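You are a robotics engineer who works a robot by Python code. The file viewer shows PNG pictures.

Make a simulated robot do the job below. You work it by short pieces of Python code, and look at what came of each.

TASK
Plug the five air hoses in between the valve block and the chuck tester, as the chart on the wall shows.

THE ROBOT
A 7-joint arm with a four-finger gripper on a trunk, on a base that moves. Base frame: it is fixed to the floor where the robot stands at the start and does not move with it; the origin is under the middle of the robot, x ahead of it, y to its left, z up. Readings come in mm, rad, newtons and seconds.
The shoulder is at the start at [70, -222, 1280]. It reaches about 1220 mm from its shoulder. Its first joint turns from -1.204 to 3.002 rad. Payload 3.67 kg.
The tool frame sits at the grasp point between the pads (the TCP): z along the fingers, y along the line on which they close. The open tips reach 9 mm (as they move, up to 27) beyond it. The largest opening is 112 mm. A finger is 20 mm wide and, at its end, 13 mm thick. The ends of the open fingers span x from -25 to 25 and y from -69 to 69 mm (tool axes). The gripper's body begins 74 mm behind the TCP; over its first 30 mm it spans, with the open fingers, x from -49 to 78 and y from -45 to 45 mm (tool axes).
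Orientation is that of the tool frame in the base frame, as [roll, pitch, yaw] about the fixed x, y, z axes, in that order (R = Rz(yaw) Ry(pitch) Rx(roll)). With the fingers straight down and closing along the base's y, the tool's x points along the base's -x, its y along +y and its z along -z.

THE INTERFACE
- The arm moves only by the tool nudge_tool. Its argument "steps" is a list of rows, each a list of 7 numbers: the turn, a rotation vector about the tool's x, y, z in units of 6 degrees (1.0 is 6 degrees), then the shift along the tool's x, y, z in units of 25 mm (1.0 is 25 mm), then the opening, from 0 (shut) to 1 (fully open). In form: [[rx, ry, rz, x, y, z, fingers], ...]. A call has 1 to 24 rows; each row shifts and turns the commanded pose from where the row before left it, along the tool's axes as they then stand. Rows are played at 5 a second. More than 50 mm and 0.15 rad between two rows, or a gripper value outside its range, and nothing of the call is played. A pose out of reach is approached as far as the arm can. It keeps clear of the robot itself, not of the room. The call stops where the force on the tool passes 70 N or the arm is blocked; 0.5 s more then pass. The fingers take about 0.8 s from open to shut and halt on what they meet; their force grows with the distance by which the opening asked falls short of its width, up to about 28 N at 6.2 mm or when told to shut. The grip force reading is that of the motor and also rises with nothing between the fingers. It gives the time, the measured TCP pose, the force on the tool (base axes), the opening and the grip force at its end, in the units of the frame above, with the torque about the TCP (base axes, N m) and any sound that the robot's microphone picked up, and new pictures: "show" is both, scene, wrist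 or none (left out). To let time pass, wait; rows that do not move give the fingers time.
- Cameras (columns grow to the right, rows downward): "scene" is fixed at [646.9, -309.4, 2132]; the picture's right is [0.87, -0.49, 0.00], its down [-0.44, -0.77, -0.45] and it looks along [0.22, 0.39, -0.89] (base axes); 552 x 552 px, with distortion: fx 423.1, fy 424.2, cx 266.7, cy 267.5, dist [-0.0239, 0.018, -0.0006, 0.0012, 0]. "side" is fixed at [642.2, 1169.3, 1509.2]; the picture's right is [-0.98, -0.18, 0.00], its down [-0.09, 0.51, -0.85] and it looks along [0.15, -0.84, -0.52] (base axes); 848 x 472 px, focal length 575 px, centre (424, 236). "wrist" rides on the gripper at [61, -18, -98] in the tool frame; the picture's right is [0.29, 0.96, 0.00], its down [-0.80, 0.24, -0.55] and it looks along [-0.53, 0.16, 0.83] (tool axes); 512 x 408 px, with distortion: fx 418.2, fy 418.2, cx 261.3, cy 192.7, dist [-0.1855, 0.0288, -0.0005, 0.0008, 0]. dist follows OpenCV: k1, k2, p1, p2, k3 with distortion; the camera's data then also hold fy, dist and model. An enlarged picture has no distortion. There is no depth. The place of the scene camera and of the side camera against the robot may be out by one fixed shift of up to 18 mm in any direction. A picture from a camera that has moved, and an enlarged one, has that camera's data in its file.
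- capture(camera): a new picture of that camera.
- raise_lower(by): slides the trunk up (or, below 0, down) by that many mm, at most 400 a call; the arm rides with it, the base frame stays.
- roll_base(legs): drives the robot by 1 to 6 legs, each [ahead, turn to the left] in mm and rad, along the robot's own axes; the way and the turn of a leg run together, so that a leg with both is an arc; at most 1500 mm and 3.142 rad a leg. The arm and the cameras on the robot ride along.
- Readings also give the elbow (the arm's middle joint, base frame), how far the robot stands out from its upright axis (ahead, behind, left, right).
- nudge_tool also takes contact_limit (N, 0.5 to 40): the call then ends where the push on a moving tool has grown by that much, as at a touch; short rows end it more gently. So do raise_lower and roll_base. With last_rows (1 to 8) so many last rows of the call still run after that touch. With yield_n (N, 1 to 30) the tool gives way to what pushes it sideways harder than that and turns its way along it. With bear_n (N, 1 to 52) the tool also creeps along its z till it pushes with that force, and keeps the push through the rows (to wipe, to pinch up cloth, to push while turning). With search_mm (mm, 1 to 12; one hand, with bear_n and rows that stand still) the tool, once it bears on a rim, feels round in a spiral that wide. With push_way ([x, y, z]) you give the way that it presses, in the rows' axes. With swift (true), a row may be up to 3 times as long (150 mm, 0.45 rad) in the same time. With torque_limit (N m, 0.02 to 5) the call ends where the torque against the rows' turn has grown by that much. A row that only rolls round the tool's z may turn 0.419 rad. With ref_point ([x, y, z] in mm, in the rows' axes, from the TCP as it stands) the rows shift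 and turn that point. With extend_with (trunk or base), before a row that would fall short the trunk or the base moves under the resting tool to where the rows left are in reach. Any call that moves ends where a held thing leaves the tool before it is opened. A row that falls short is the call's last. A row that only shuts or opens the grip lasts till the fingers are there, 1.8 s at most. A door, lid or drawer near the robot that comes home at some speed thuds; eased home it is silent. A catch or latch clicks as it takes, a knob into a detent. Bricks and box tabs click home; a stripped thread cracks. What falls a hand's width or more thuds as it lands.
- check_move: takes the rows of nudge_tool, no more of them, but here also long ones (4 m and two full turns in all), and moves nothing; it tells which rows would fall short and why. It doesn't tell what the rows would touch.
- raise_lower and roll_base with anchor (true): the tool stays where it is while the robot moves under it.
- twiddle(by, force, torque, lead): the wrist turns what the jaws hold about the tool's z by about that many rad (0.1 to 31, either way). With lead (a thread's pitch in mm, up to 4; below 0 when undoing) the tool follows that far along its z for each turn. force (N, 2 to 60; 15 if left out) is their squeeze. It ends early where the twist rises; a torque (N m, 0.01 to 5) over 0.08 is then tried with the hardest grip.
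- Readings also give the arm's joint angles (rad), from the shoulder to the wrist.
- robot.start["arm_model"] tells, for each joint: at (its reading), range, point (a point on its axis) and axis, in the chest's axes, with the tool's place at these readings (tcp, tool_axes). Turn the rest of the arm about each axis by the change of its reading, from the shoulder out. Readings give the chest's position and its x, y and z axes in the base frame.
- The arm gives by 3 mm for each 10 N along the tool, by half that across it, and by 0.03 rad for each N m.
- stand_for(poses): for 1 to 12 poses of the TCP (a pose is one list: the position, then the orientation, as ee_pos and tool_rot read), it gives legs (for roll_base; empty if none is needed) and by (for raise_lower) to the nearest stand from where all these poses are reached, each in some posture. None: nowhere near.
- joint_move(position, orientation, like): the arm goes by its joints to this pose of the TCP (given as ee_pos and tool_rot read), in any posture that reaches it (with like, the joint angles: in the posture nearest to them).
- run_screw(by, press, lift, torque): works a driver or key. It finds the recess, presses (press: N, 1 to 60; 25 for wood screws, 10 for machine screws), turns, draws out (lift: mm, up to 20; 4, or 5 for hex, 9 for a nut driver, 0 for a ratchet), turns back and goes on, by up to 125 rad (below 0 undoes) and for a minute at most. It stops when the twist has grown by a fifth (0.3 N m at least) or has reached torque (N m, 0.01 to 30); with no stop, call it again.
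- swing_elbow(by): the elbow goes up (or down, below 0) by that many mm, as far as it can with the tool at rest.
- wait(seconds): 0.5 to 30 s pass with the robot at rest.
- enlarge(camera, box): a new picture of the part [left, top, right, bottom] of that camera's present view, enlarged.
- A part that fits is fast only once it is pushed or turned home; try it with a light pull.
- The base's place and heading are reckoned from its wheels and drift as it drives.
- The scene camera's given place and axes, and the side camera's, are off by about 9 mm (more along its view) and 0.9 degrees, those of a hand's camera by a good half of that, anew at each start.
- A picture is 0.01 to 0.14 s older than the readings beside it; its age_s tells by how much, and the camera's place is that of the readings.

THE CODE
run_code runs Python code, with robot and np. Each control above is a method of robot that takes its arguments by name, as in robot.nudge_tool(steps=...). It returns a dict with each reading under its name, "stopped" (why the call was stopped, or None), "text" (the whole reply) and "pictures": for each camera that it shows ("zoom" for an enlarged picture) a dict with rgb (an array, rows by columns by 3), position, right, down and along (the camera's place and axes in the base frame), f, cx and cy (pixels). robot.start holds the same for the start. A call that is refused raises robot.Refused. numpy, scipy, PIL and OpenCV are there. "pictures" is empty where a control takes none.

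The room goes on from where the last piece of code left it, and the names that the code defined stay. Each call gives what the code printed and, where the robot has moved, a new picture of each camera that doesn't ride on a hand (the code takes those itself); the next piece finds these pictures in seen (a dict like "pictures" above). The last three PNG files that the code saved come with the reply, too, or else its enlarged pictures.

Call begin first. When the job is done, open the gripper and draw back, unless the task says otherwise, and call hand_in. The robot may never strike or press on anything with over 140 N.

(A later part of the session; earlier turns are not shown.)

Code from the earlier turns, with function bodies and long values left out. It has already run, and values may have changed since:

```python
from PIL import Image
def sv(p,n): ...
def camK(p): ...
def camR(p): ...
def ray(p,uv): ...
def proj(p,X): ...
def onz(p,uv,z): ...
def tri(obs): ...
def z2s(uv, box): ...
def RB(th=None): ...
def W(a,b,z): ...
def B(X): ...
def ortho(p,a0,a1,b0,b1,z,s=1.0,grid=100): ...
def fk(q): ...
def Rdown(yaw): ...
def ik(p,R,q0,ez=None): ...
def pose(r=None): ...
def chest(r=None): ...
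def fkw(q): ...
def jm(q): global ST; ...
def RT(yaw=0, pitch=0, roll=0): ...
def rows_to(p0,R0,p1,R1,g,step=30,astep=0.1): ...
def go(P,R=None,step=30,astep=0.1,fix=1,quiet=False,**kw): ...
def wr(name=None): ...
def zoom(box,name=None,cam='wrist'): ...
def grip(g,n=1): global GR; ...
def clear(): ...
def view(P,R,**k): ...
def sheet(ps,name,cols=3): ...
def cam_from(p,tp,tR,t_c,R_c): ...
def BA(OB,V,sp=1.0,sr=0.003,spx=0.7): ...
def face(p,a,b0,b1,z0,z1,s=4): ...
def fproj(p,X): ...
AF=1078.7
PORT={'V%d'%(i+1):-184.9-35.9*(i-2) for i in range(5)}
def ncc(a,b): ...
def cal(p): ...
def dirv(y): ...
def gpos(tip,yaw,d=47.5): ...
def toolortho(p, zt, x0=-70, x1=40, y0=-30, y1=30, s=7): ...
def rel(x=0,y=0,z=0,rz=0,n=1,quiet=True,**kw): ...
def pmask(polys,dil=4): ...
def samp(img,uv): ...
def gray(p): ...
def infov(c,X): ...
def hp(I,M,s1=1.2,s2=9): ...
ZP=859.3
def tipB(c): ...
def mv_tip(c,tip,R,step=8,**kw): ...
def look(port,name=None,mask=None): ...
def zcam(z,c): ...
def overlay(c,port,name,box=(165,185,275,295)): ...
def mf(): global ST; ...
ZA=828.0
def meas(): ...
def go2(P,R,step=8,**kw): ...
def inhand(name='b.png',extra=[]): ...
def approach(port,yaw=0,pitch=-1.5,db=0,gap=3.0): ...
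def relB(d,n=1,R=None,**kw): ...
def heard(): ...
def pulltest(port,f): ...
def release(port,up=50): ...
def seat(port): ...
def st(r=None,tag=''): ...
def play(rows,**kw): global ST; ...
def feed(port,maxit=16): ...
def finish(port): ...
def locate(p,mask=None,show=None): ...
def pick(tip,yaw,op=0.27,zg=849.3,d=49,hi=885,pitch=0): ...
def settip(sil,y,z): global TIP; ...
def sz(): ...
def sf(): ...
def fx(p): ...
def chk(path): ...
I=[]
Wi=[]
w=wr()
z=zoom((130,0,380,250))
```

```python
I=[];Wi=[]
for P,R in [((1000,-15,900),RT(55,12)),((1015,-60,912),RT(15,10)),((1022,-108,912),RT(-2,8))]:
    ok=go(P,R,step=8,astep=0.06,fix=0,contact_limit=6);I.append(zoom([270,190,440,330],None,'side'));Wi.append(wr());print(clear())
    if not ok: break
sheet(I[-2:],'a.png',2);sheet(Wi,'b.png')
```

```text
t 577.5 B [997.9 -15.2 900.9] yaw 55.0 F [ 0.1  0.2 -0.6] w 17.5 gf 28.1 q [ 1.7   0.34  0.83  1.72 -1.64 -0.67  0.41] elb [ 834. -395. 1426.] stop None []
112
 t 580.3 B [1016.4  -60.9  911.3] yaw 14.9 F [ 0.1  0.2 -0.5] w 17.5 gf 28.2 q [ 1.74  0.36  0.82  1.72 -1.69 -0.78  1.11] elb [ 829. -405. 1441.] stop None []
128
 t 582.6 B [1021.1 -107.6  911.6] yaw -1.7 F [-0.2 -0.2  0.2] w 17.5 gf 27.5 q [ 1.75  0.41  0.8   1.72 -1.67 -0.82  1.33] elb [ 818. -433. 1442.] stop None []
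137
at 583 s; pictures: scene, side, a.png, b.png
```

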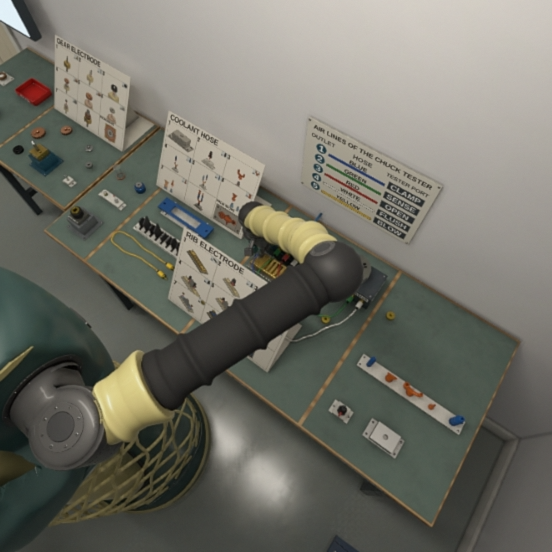

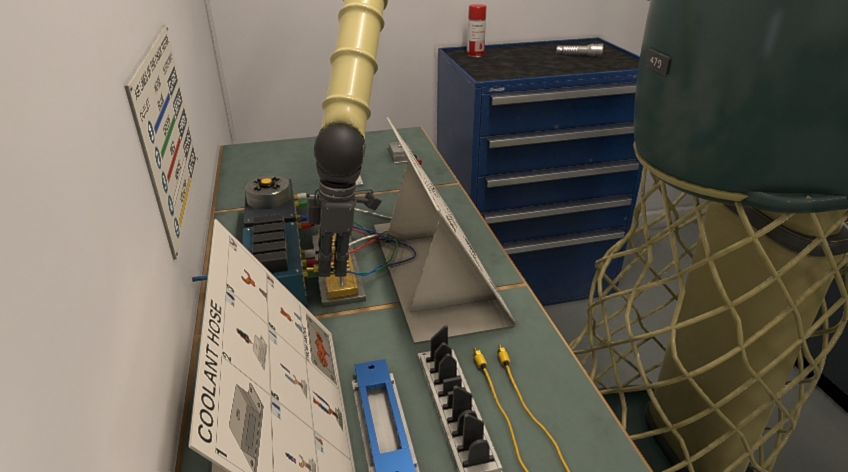

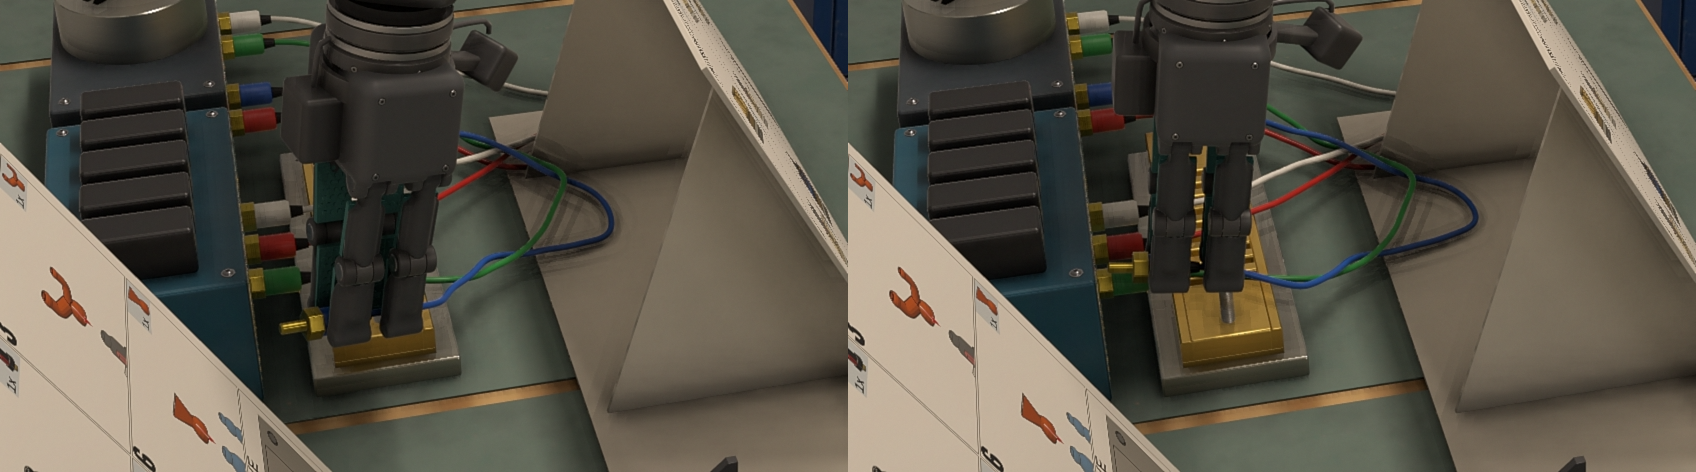

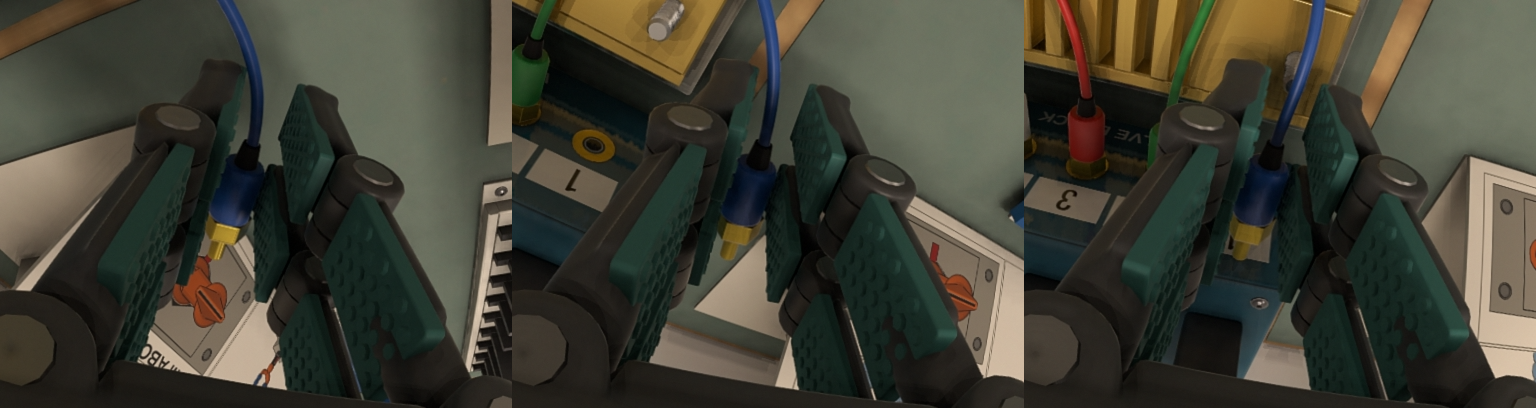

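```python
go((1024,-111,908),RT(-3.5,-1.2),step=6,astep=0.05,fix=0)
c=look('V1')
mv_tip(c,(AF-3.5,PORT['V1']+0.3,ZP+21),RT(-3.5,-1.2),step=3);c=look('V1')
w0=wr()
ok=mv_tip(c,(AF-3.5,PORT['V1']+0.3,ZP+10),RT(-3.5,-1.2),step=2,contact_limit=3);c=look('V1');mf()
w1=wr()
if ok:
    ok=mv_tip(c,(AF-3,PORT['V1']+0.2,ZP+1),RT(-3.5,-1.2),step=2,contact_limit=3);c=look('V1');mf()
w2=wr();sheet([w0,w1,w2],'b.png');overlay(c,'V1','a.png')
zoom([295,255,385,315],'c.png','side');
```

```text
t 583.9 B [1025.3 -108.5  908.9] yaw -3.5 F [0.8 0.4 0.3] w 17.5 gf 27.6 q [ 1.71  0.41  0.85  1.61 -1.42 -0.92  1.12] elb [ 820. -428. 1421.] stop None []
  tip-port [-5.07 -0.96 25.73] yaw -3.6 pitch -1.5 F [0.84 0.38 0.3 ]
  tip-port [-4.01 -0.06 20.79] yaw -3.6 pitch -1.2 F [ 0.7   0.56 -0.5 ]
  tip-port [-3.21 -1.41 10.07] yaw -3.6 pitch -1.2 F [ 1.08 -0.06 -0.4 ]
  meanF [-0.08 -0.1   0.09] tq [-0.02 -0.02  0.02]
  tip-port [-3.58  1.28  1.25] yaw -3.5 pitch -1.2 F [-0.18 -1.35  0.8 ]
  meanF [ 1.01 -1.72  0.56] tq [ 0.02 -0.01  0.03]
at 589 s; pictures: scene, side, b.png, a.png, c.png
```

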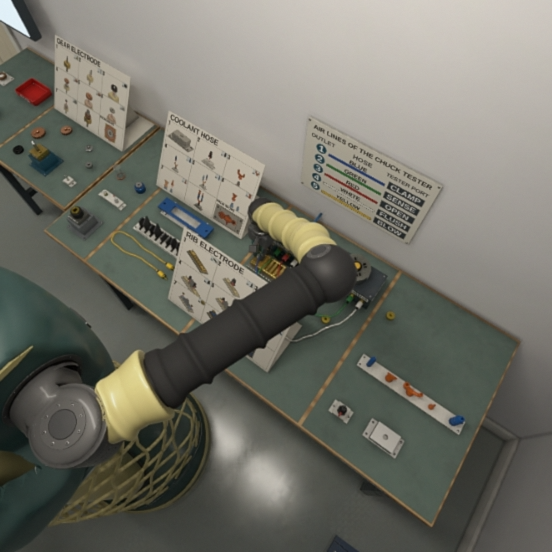

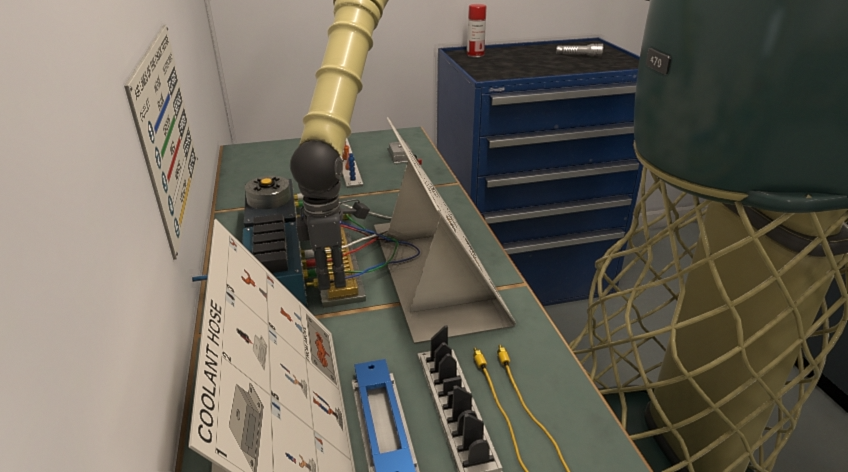

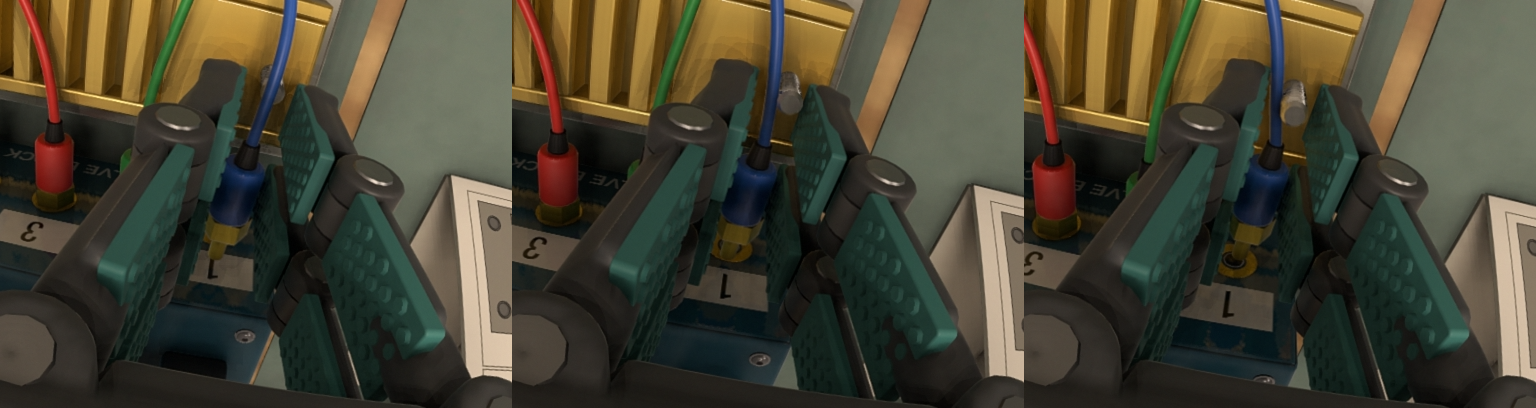

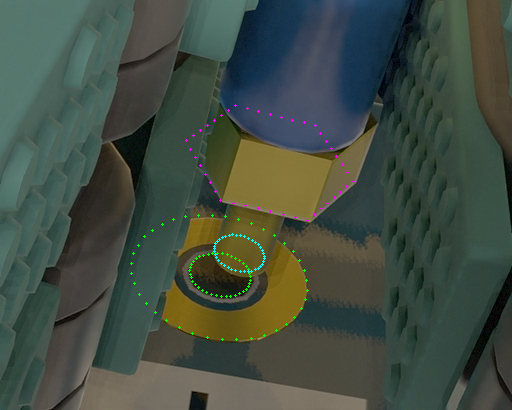

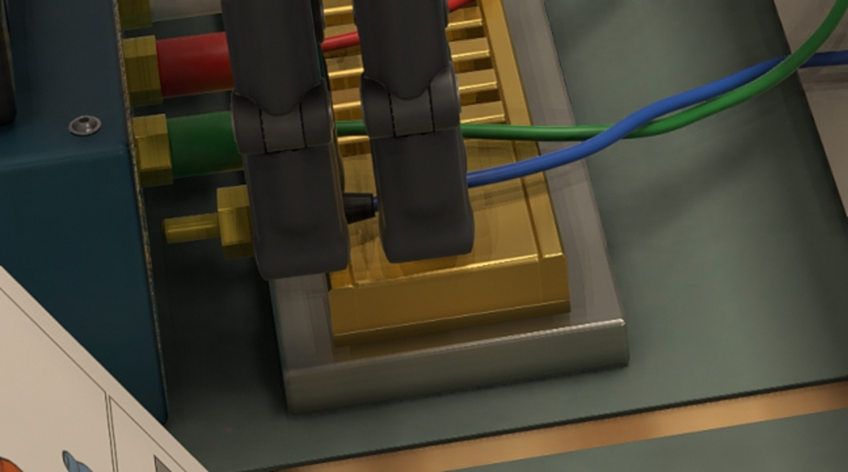

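```python
STR_AT=4.5
def feed(port,maxit=18):
    snap=False;f=np.zeros(3);c=look(port);e=tipB(c)-[AF,PORT[port],ZP+0.2];dep=e[0];straight=False
    for it in range(maxit):
        cb=float(np.clip(f[1]/3.5,-0.8,0.8)) if abs(f[1])>0.8 else 0
        cz=float(np.clip(f[2]/3.5,-0.8,0.8)) if abs(f[2])>0.8 else 0
        if dep<0 and np.linalg.norm(f)<1.2: cb,cz=-0.8*e[1],-0.8*e[2]
        step=2.5 if dep<0 else 3.0 if abs(f[0])<5 else 1.8
        if dep>STR_AT and not straight:
            relB((step,cb,cz),n=3,R=RT(0,0),contact_limit=12);straight=True
        else: relB((step,cb,cz),n=3,contact_limit=12)
        h=heard();f=mf();h+=heard()
        snap|=any('snap' in x or 'click' in x for x in h)
        c=look(port);e=tipB(c)-[AF,PORT[port],ZP+0.2];dep=e[0]
        if dep<3 and f[0]<-7: print('ON THE RIM');break
        if snap and f[0]<-16.5: break
        if f[0]<-24: print('STIFF');break
    overlay(c,port,'a.png');return snap,dep,f
mv_tip(c,(AF-2.5,PORT['V1'],ZP+0.5),RT(-2.5,-1.2),step=1,contact_limit=4);mf();c=look('V1')
e=tipB(c)-[AF,PORT['V1'],ZP]
if abs(e[1])<1.2 and abs(e[2])<1.6:
    STR_AT=7.0;done=finish('V1');STR_AT=4.5
    zoom([230,170,430,320],'c.png','side')
```

```text
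meanF [-0.01 -0.05 -0.29] tq [-0.    0.01 -0.02]
  tip-port [-2.57  0.42  1.93] yaw -2.4 pitch -1.2 F [-0.43 -0.68 -0.7 ]
at 590 s; pictures: scene, side
```

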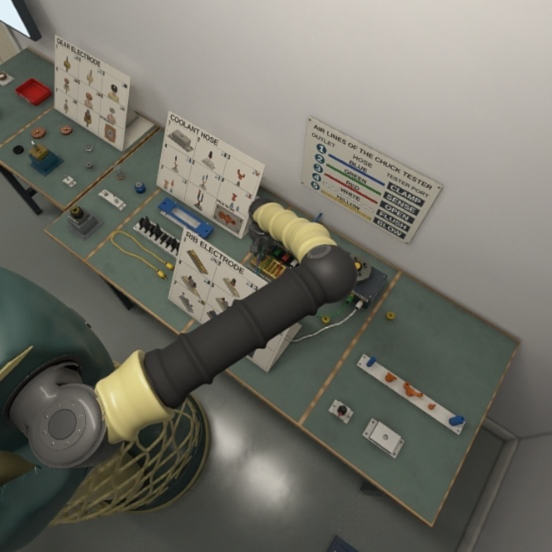

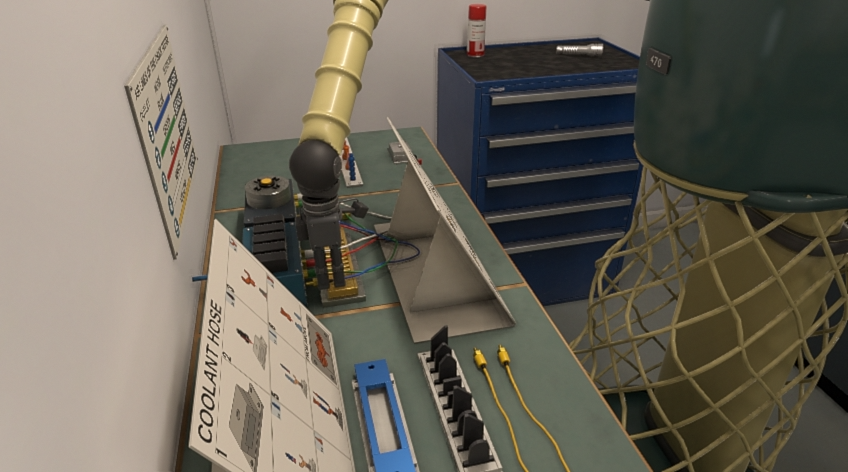

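```python
relB((0,-0.2,-1.4),n=2);mf();c=look('V1')
e=tipB(c)-[AF,PORT['V1'],ZP]
if abs(e[1])<1.2 and abs(e[2])<1.6:
    STR_AT=7.0;done=finish('V1');STR_AT=4.5
    zoom([230,170,430,320],'c.png','side')
```

```text
meanF [0.15 0.32 0.15] tq [-0.01 -0.03  0.  ]
  tip-port [-3.67  0.36  0.59] yaw -2.4 pitch -1.2 F [ 0.15 -0.62  0.9 ]
  tip-port [-3.67  0.35  0.59] yaw -2.4 pitch -1.2 F [ 0.15 -0.62  0.9 ]
  meanF [-0.16 -0.17 -0.01] tq [-0.01  0.    0.02]
  tip-port [-1.33 -0.27 -0.52] yaw -2.4 pitch -1.2 F [ 0.7  -0.87 -0.1 ]
  meanF [-0.3   2.44  0.35] tq [ 0.09  0.05 -0.05]
  tip-port [ 0.69 -0.72  0.31] yaw -2.4 pitch -1.2 F [-0.4   2.72  0.2 ]
  meanF [-2.89 -0.33  1.68] tq [-0.03 -0.03 -0.05]
  tip-port [ 4.35 -0.12 -0.16] yaw -2.5 pitch -1.2 F [-3.25 -0.37  2.  ]
  meanF [-3.01 -0.24 -0.72] tq [0.02 0.12 0.02]
  tip-port [ 6.97 -0.2  -0.18] yaw -2.5 pitch -1.4 F [-3.05  0.31 -1.1 ]
  meanF [-8.03 -0.93 -0.41] tq [ 0.01  0.17 -0.06]
  tip-port [ 8.23 -0.18 -0.07] yaw -2.5 pitch -1.5 F [-7.48 -1.17 -0.6 ]
  meanF [-8.44  0.54  0.77] tq [0.02 0.17 0.05]
  tip-port [ 9.16 -0.1  -0.04] yaw -0.0 pitch -0.0 F [-8.15  0.24  0.4 ]
  meanF [-13.2    0.67   2.29] tq [-0.01  0.19  0.06]
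  tip-port [10.32 -0.09 -0.05] yaw -0.0 pitch -0.1 F [-12.7    1.35   1.8 ]
   >> ['heard: snap']
  meanF [-9.44  1.52 -1.24] tq [0.04 0.25 0.07]
  tip-port [12.92 -0.11 -0.08] yaw 0.2 pitch -0.1 F [-9.41  0.38 -1.4 ]
  meanF [-9.92 -0.29 -0.35] tq [-0.01  0.19 -0.02]
  tip-port [14.21 -0.06 -0.01] yaw 0.0 pitch -0.1 F [-10.66  -0.92  -0.9 ]
  meanF [-14.     0.76   0.37] tq [-0.    0.3  -0.05]
  tip-port [14.28 -0.06 -0.03] yaw 0.1 pitch -0.2 F [-13.87   0.01  -0.2 ]
  meanF [-18.46  -2.47   0.54] tq [-0.04  0.3  -0.1 ]
  tip-port [14.3  -0.04 -0.07] yaw -0.1 pitch -0.4 F [-18.61  -1.43   0.1 ]
snap True depth 14.303213105783925
  tip-port [14.3  -0.04 -0.07] yaw -0.1 pitch -0.4 F [-18.61  -1.43   0.1 ]
  meanF [-1.48  0.69 -3.07] tq [0.04 0.18 0.06]
  meanF [ 0.82 -0.53 -2.39] tq [-0.04  0.13 -0.01]
  meanF [ 4.11 -1.1  -2.15] tq [ 0.02  0.04 -0.07]
  meanF [ 7.39 -0.47 -2.48] tq [-0.01  0.   -0.02]
  tip-port [14.24 -0.03  0.12] yaw -0.0 pitch 0.6 F [ 6.93  0.22 -4.  ]
pull 7.4 N, gave 0.06 mm
  meanF [ 1.71 -1.71 -1.76] tq [-0.05  0.03 -0.05]
held True
 t 612.4 B [1043.8 -112.1  881.5] yaw 0.1 F [-0.3 -0.6 -0.1] w 23.3 gf 0.0 q [ 1.68  0.39  0.84  1.56 -1.45 -0.88  1.06] elb [ 827. -420. 1403.] stop None []
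 t 614.8 B [1043.  -112.3  932.2] yaw 0.1 F [-0.8 -0.5  0.5] w 23.3 gf 0.0 q [ 1.75  0.41  0.86  1.62 -1.42 -0.92  1.06] elb [ 816. -433. 1437.] stop None []
at 615 s; pictures: scene, side, a.png, c.png
```

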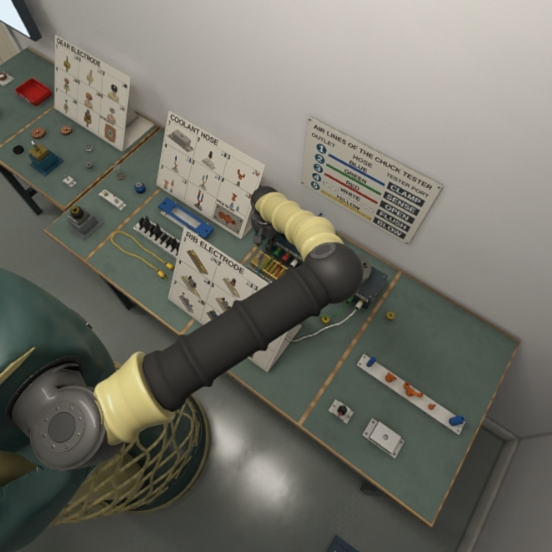

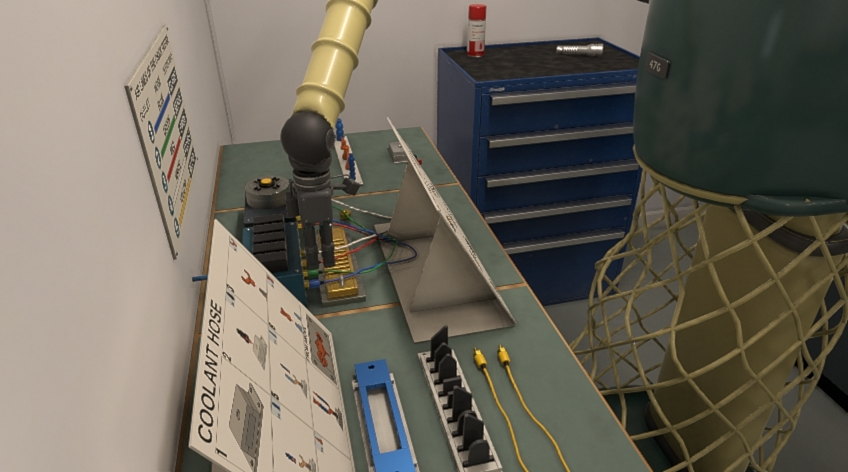

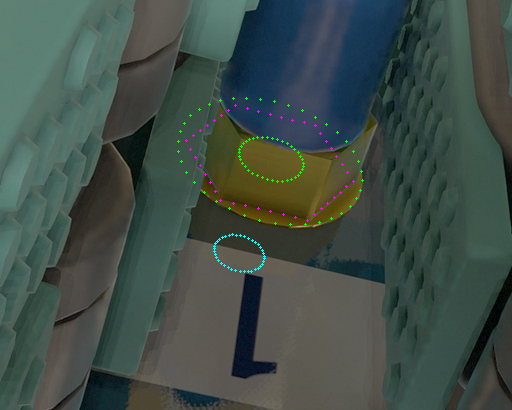

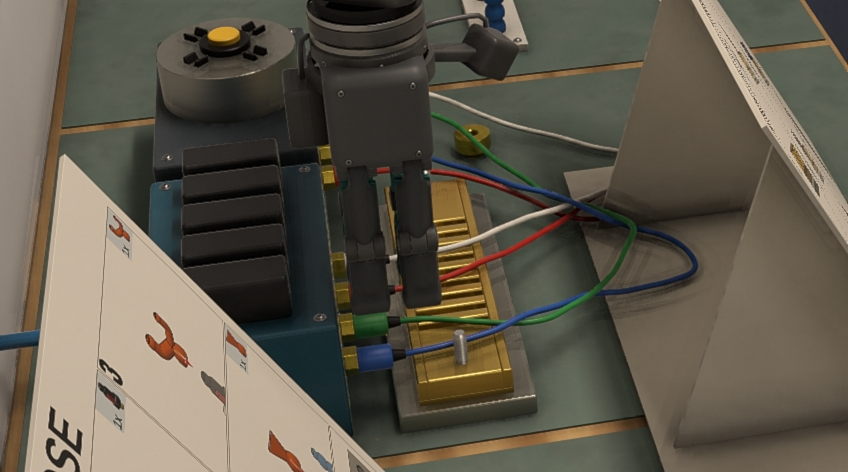

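```python
go((1030,-113,1050),RT(0),fix=0,quiet=True)
go((1015,-113,1190),RT(60),fix=0,quiet=True)
go((900,30,1200),RT(160),fix=0,quiet=True)
go((760,200,1190),RT(262),fix=0,quiet=True)
grip(0.55)
go((755,200,1020),RT(265),fix=0);print(clear())
go((760,185,930),RT(265),step=15,fix=0);print(clear())
w2=cal(wr('b.png'))
Image.fromarray(ortho(w2,735,835,80,200,ZA,6,10)).save('c.png')
```

```text
t 627.4 B [ 759.1  199.4 1190.1] yaw -98.0 F [ 0.   0.5 -0.6] w 61.1 gf 0.2 q [ 1.81  0.1   1.43  2.   -1.39 -1.37 -2.75] elb [ 843. -264. 1502.] stop None []
 t 629.0 B [ 756.9  199.3 1022.1] yaw -94.9 F [-1.   0.2  0.6] w 61.1 gf 0.0 q [ 1.64  0.05  1.23  1.97 -1.65 -1.23 -2.74] elb [ 859. -240. 1406.] stop None []
223
 t 630.9 B [758.3 186.5 926.6] yaw -95.0 F [-0.2 -0.5  0.1] w 61.1 gf 0.0 q [ 1.57  0.04  1.12  1.93 -1.74 -1.15 -2.73] elb [ 861. -242. 1351.] stop None []
147
at 631 s; pictures: scene, side, b.png, c.png
```

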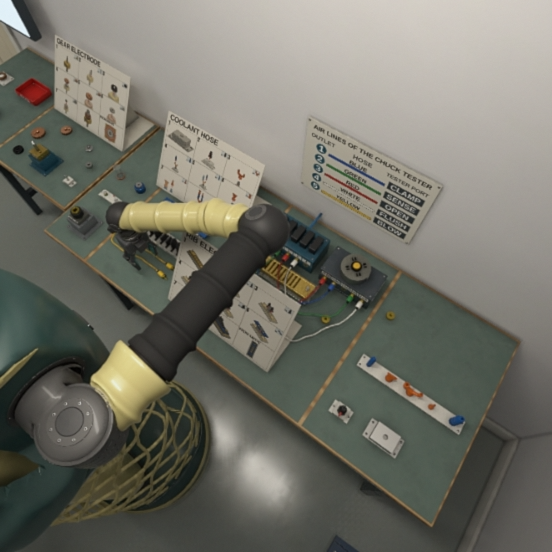

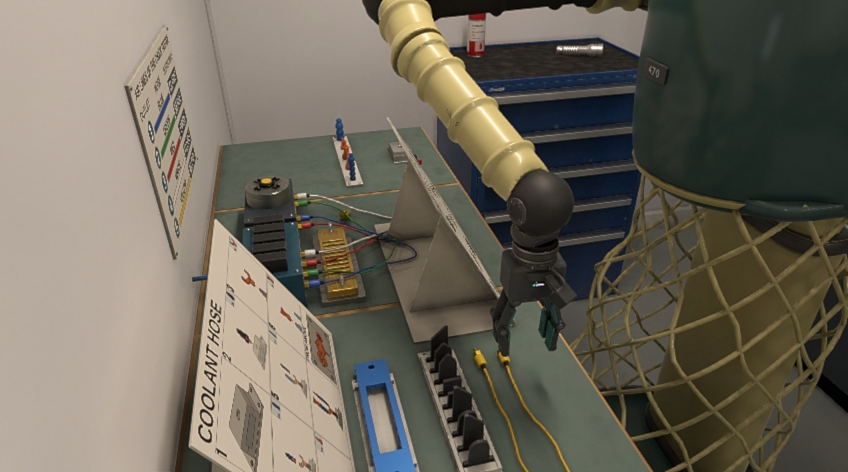

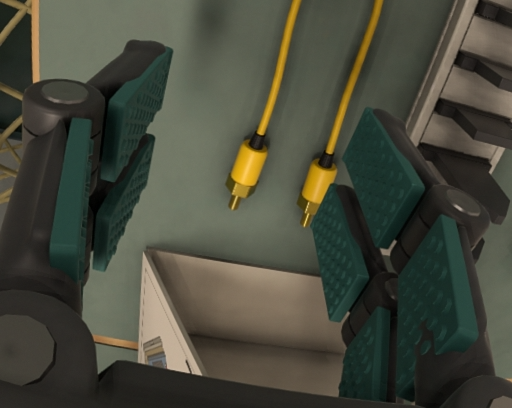

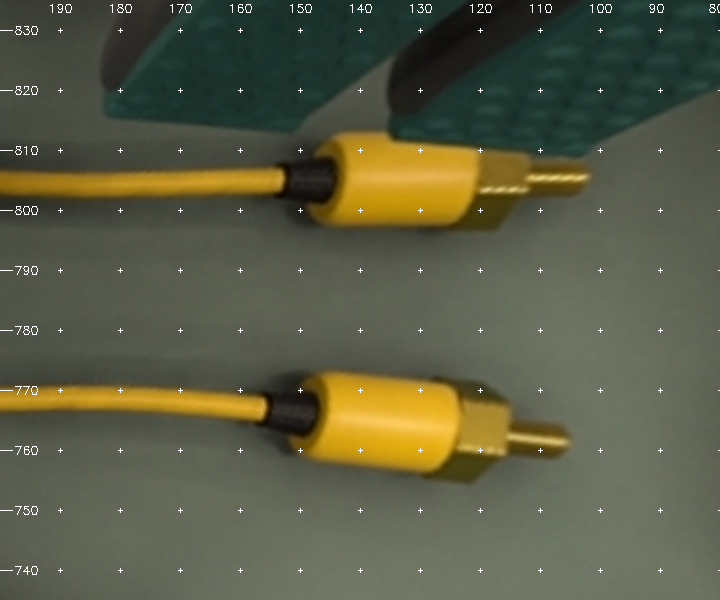

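```python
ST=robot.swing_elbow(by=60);st();print(clear())
grip(0.27)
g=gpos((761.4,105.8),263.9,49);go((*g,900),RT(263.9),step=12,fix=0);print(clear())
if clear()>115:
    pick((761.4,105.8),263.9,hi=880);print(clear())
```

```text
t 632.0 B [757.9 186.4 927.1] yaw -95.0 F [ 0.6 -0.1  0.5] w 61.1 gf 0.1 q [ 1.69 -0.03  1.    1.93 -1.67 -1.   -2.71] elb [ 858. -204. 1411.] stop None []
160
 t 632.5 B [758.1 186.6 926.9] yaw -95.0 F [-0.4 -0.  -0.3] w 29.9 gf 0.1 q [ 1.69 -0.03  1.    1.93 -1.67 -1.   -2.71] elb [ 857. -205. 1412.] stop None []
 t 633.8 B [767.2 154.6 900.7] yaw -96.0 F [-0.1 -0.2 -0.7] w 29.9 gf 0.1 q [ 1.68  0.01  0.95  1.94 -1.71 -0.95 -2.71] elb [ 862. -225. 1404.] stop None []
128
 t 636.7 B [766.6 155.3 849.3] yaw -96.5 F [-0.1  0.4  0. ] w 29.9 gf 0.1 q [ 1.62 -0.02  0.89  1.89 -1.76 -0.91 -2.68] elb [ 859. -209. 1369.] stop None []
 t 637.5 B [767.1 154.3 848.9] yaw -96.5 F [ 1.2 -0.2  2.4] w 17.7 gf 28.4 q [ 1.62 -0.02  0.89  1.89 -1.76 -0.91 -2.68] elb [ 863. -211. 1370.] stop None []
grasp z 848.6940321450736 848.5878181015272 -> tip z 21.840925123300394
 t 638.4 B [767.9 155.9 874.5] yaw -96.5 F [ 1.  -0.1 -0.3] w 17.7 gf 28.1 q [ 1.67 -0.02  0.91  1.92 -1.72 -0.92 -2.68] elb [ 856. -210. 1392.] stop None []
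114
at 638 s; pictures: scene, side, b.png
```

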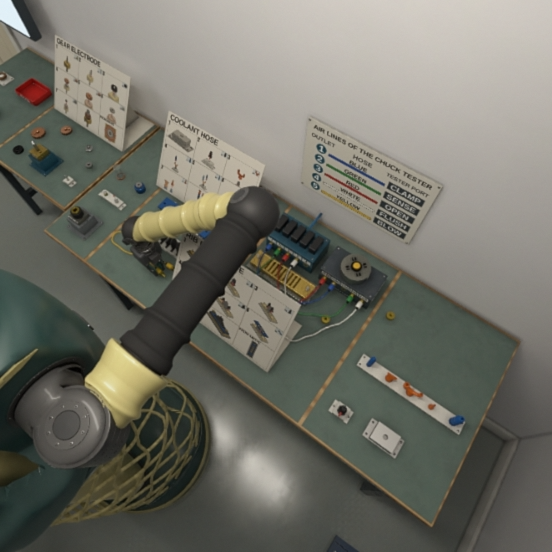

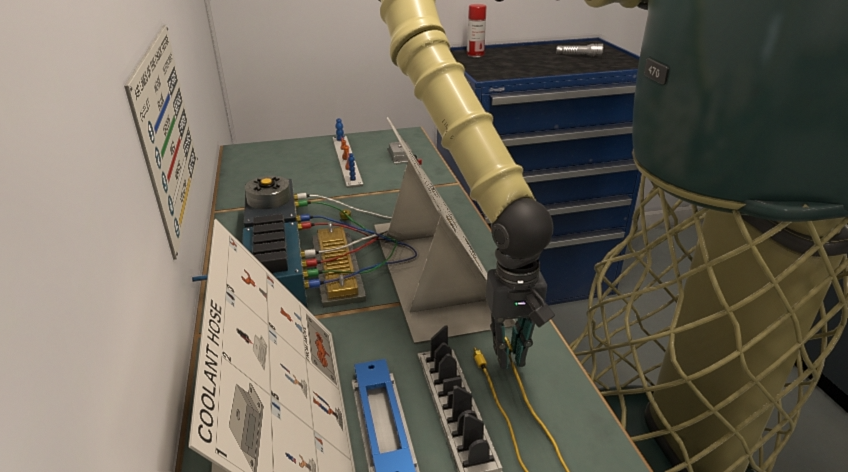

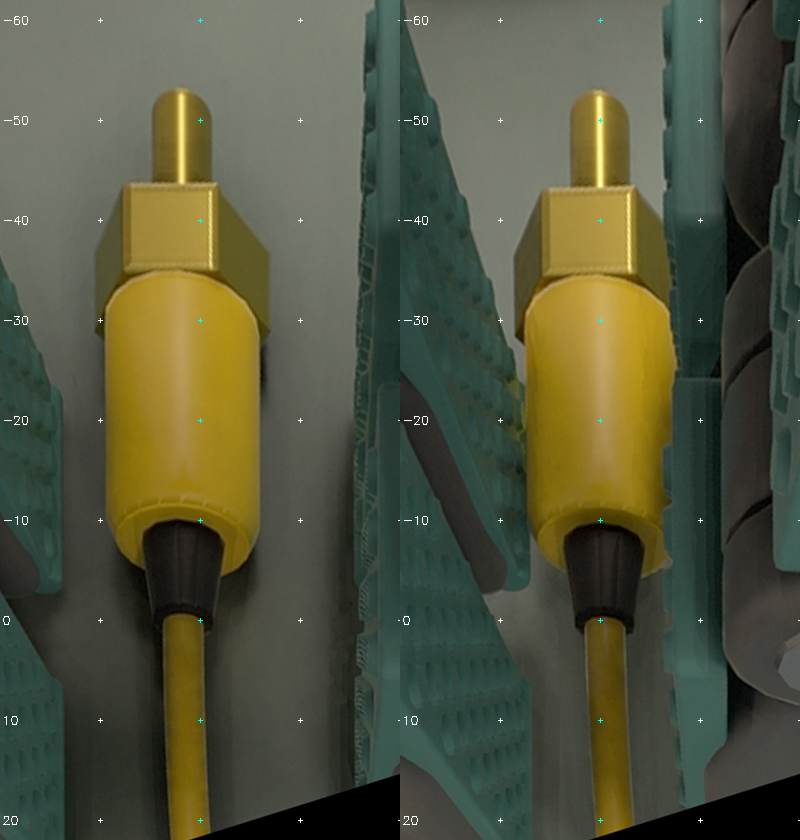

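```python
settip(-53.1,0.0,21.8)
I=[]
for P in ((735,150,1080),(745,140,1250),(770,110,1370),(760,110,1480)):
    ok=go(P,RT(262),step=10,fix=0);I.append(sf())
    if not ok: break
sheet(I,'a.png',2)
```

```text
[-50.15   0.    21.8 ]
 t 643.1 B [ 735.1  147.8 1082.1] yaw -97.9 F [ 0.5  0.3 -1.1] w 17.7 gf 27.9 q [ 1.92  0.08  1.13  2.12 -1.45 -1.05 -2.68] elb [ 833. -257. 1541.] stop None []
 t 646.8 B [ 744.5  141.6 1248.1] yaw -98.0 F [ 0.5 -0.3  0.2] w 17.7 gf 27.9 q [ 2.09  0.19  1.32  2.11 -1.19 -1.21 -2.82] elb [ 790. -307. 1630.] stop None []
 t 650.0 B [ 766.6  108.5 1371.3] yaw -98.0 F [ 0.  -0.2 -0.3] w 17.7 gf 27.6 q [ 2.19  0.3   1.43  2.04 -1.02 -1.37 -2.96] elb [ 753. -363. 1671.] stop None []
 t 653.0 B [ 759.9  110.9 1480.7] yaw -98.1 F [-0.3  0.  -1.1] w 17.7 gf 27.0 q [ 2.25  0.31  1.55  1.93 -0.89 -1.52 -3.01] elb [ 726. -367. 1700.] stop None []
at 653 s; pictures: scene, side, a.png
```

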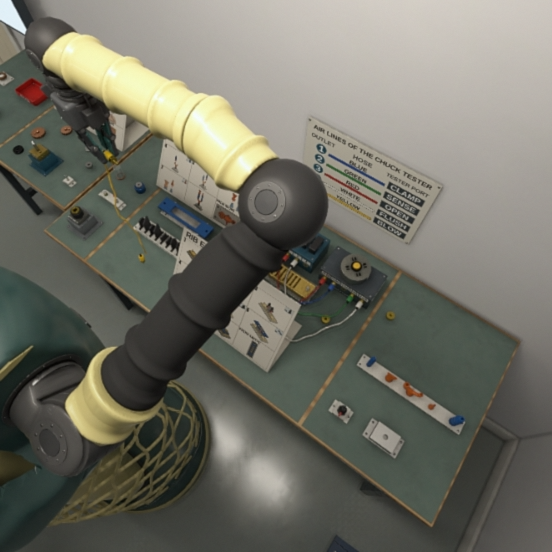

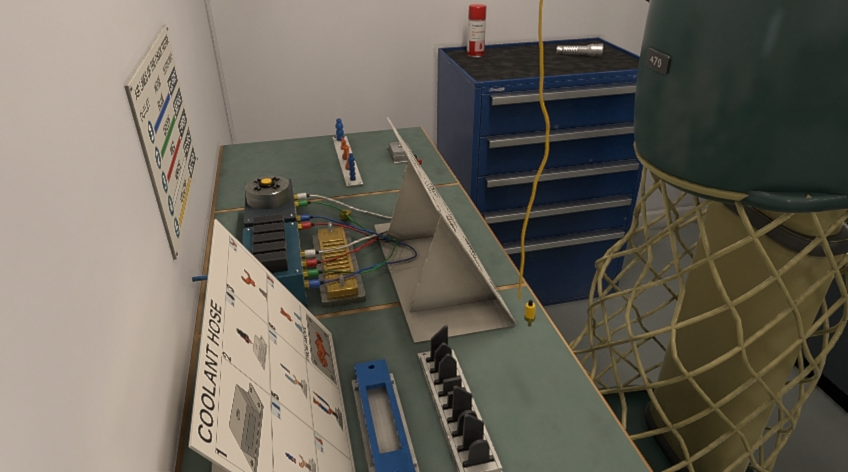

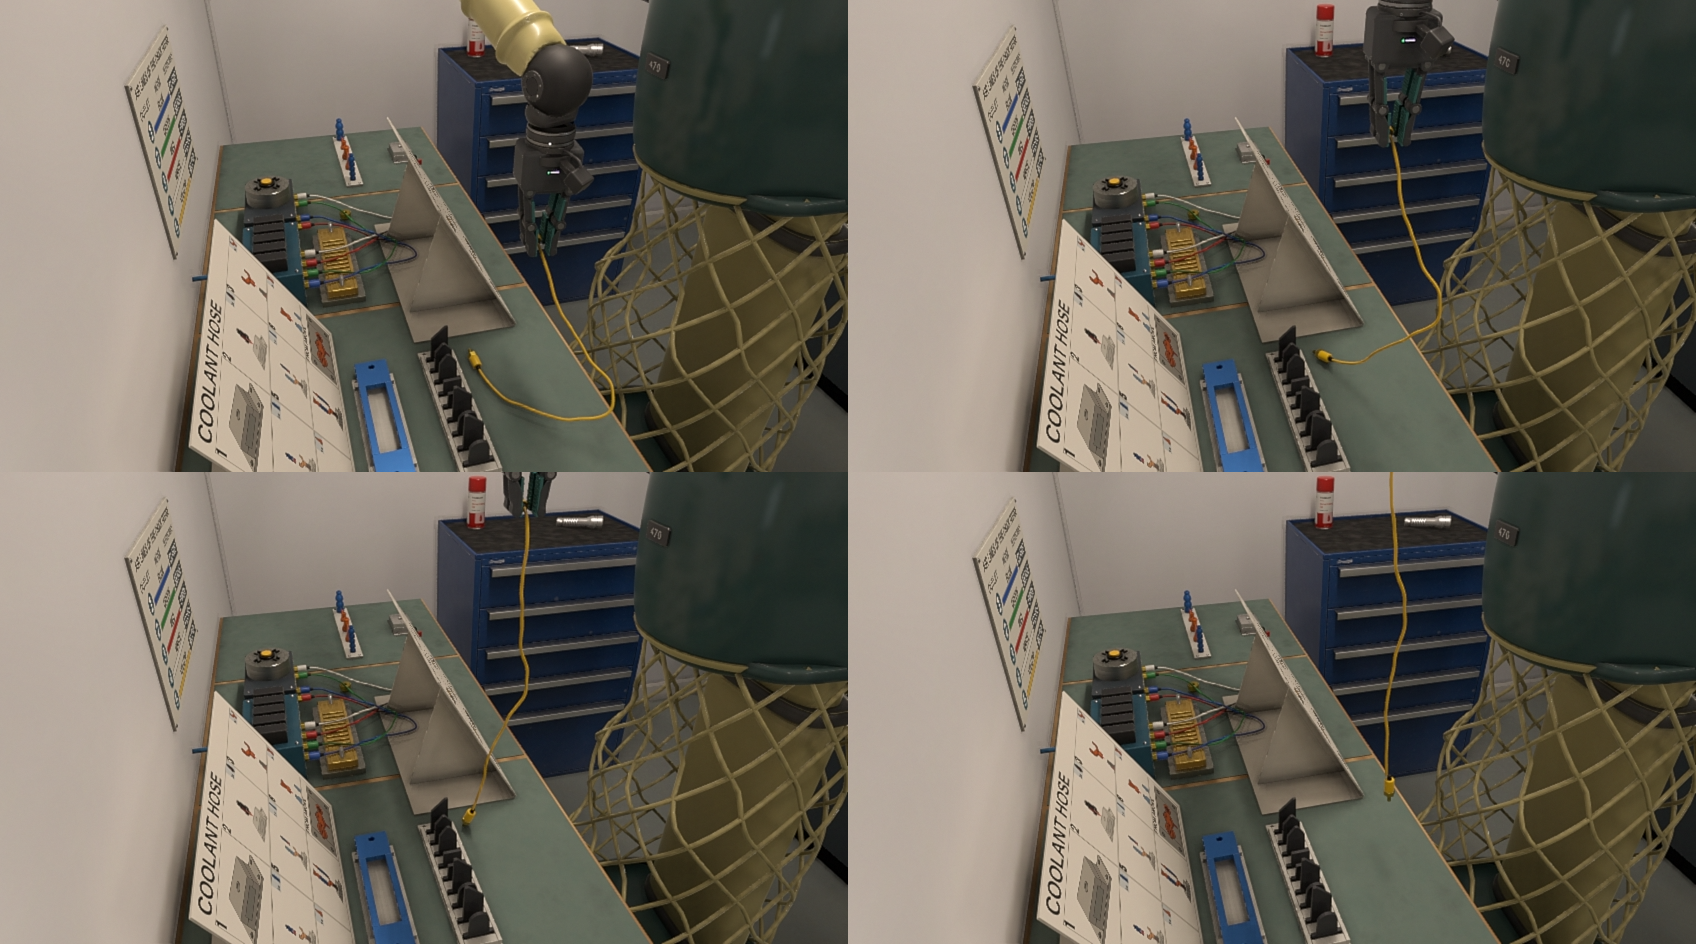

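```python
I=[]
for i in range(2):
    I.append(zoom([460,240,620,350],None,'side'));ST=robot.wait(seconds=2)
sheet(I,'a.png',2)
```

```text
at 662 s; pictures: scene, side, a.png
```

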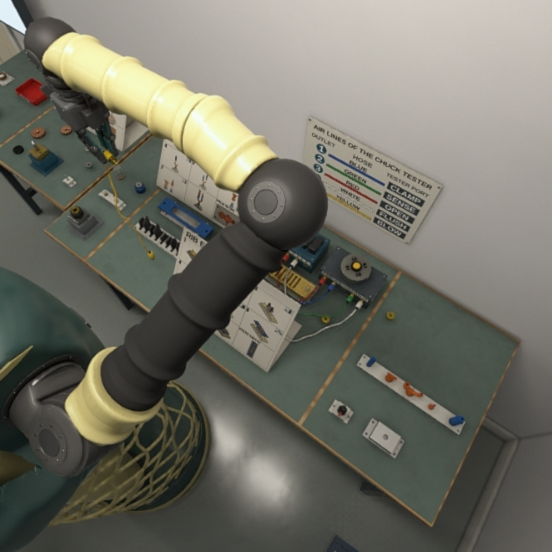

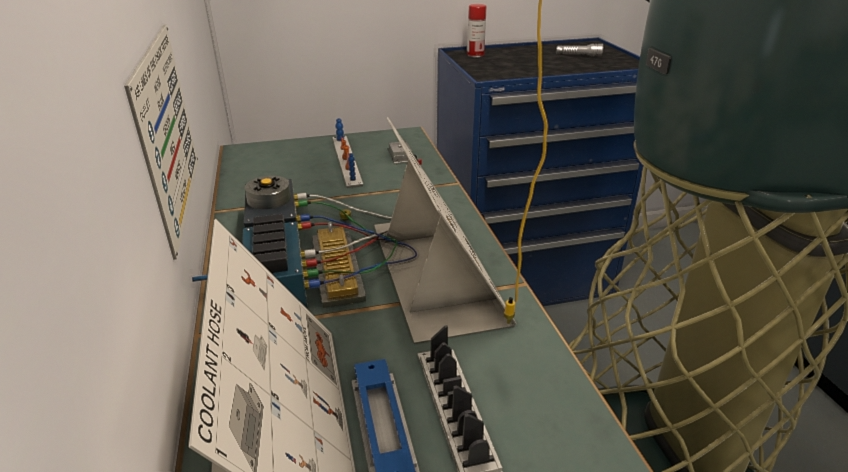

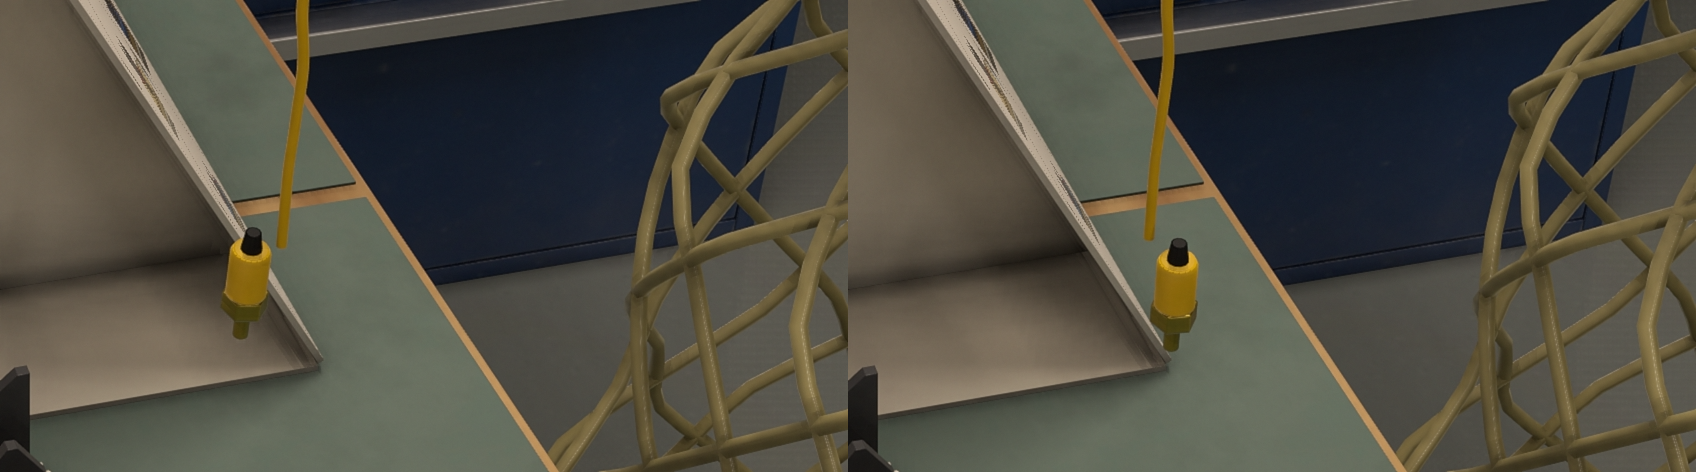

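```python
I=[]
for P,R in [((705,150,1545),RT(245)),((690,160,1545),RT(170)),((690,150,1545),RT(90)),((690,-150,1545),RT(90)),((715,-450,1540),RT(90)),((1070,-700,1530),RT(90))]:
    ok=go(P,R,step=12,astep=0.08,fix=0);I.append(sf())
    if not ok: break
ST=robot.wait(seconds=10)
sheet(I[2:],'a.png',2)
inhand('b.png');
```

```text
t 667.7 B [ 704.1  148.9 1544.9] yaw -114.9 F [ 0.2 -0.1 -1.3] w 17.7 gf 27.7 q [ 2.4   0.24  1.56  1.87 -0.74 -1.52 -2.71] elb [ 684. -332. 1762.] stop None []
 t 671.9 B [ 692.   161.9 1543.1] yaw 170.1 F [-0.3  0.3 -0.7] w 17.7 gf 27.6 q [ 2.69  0.18  1.29  1.87 -0.49 -1.33 -1.62] elb [ 571. -298. 1844.] stop None []
 t 676.4 B [ 690.6  150.  1546.2] yaw 89.9 F [-0.4 -0.  -1.3] w 17.7 gf 27.9 q [ 2.72  0.2   1.27  1.89 -0.48 -1.33 -0.24] elb [ 558. -306. 1850.] stop None []
 t 683.0 B [ 689.3 -149.1 1543.8] yaw 90.0 F [ 0.4  0.7 -0.2] w 17.7 gf 27.6 q [ 2.68  0.81  1.26  2.19 -0.68 -1.61 -0.34] elb [ 510. -594. 1716.] stop None []
 t 689.7 B [ 714.4 -450.2 1541.2] yaw 89.9 F [ 0.6  0.5 -0.8] w 17.7 gf 28.0 q [ 2.85  1.3   1.    2.06 -0.96 -2.01 -0.79] elb [ 390. -726. 1536.] stop None []
 t 699.2 B [1069.3 -700.1 1529.1] yaw 89.9 F [ 0.   0.  -0.4] w 17.7 gf 28.0 q [ 2.31  0.84  0.92  0.85 -1.18 -1.83 -1.69] elb [ 613. -607. 1613.] stop None []
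at 711 s; pictures: scene, side, a.png, b.png
```

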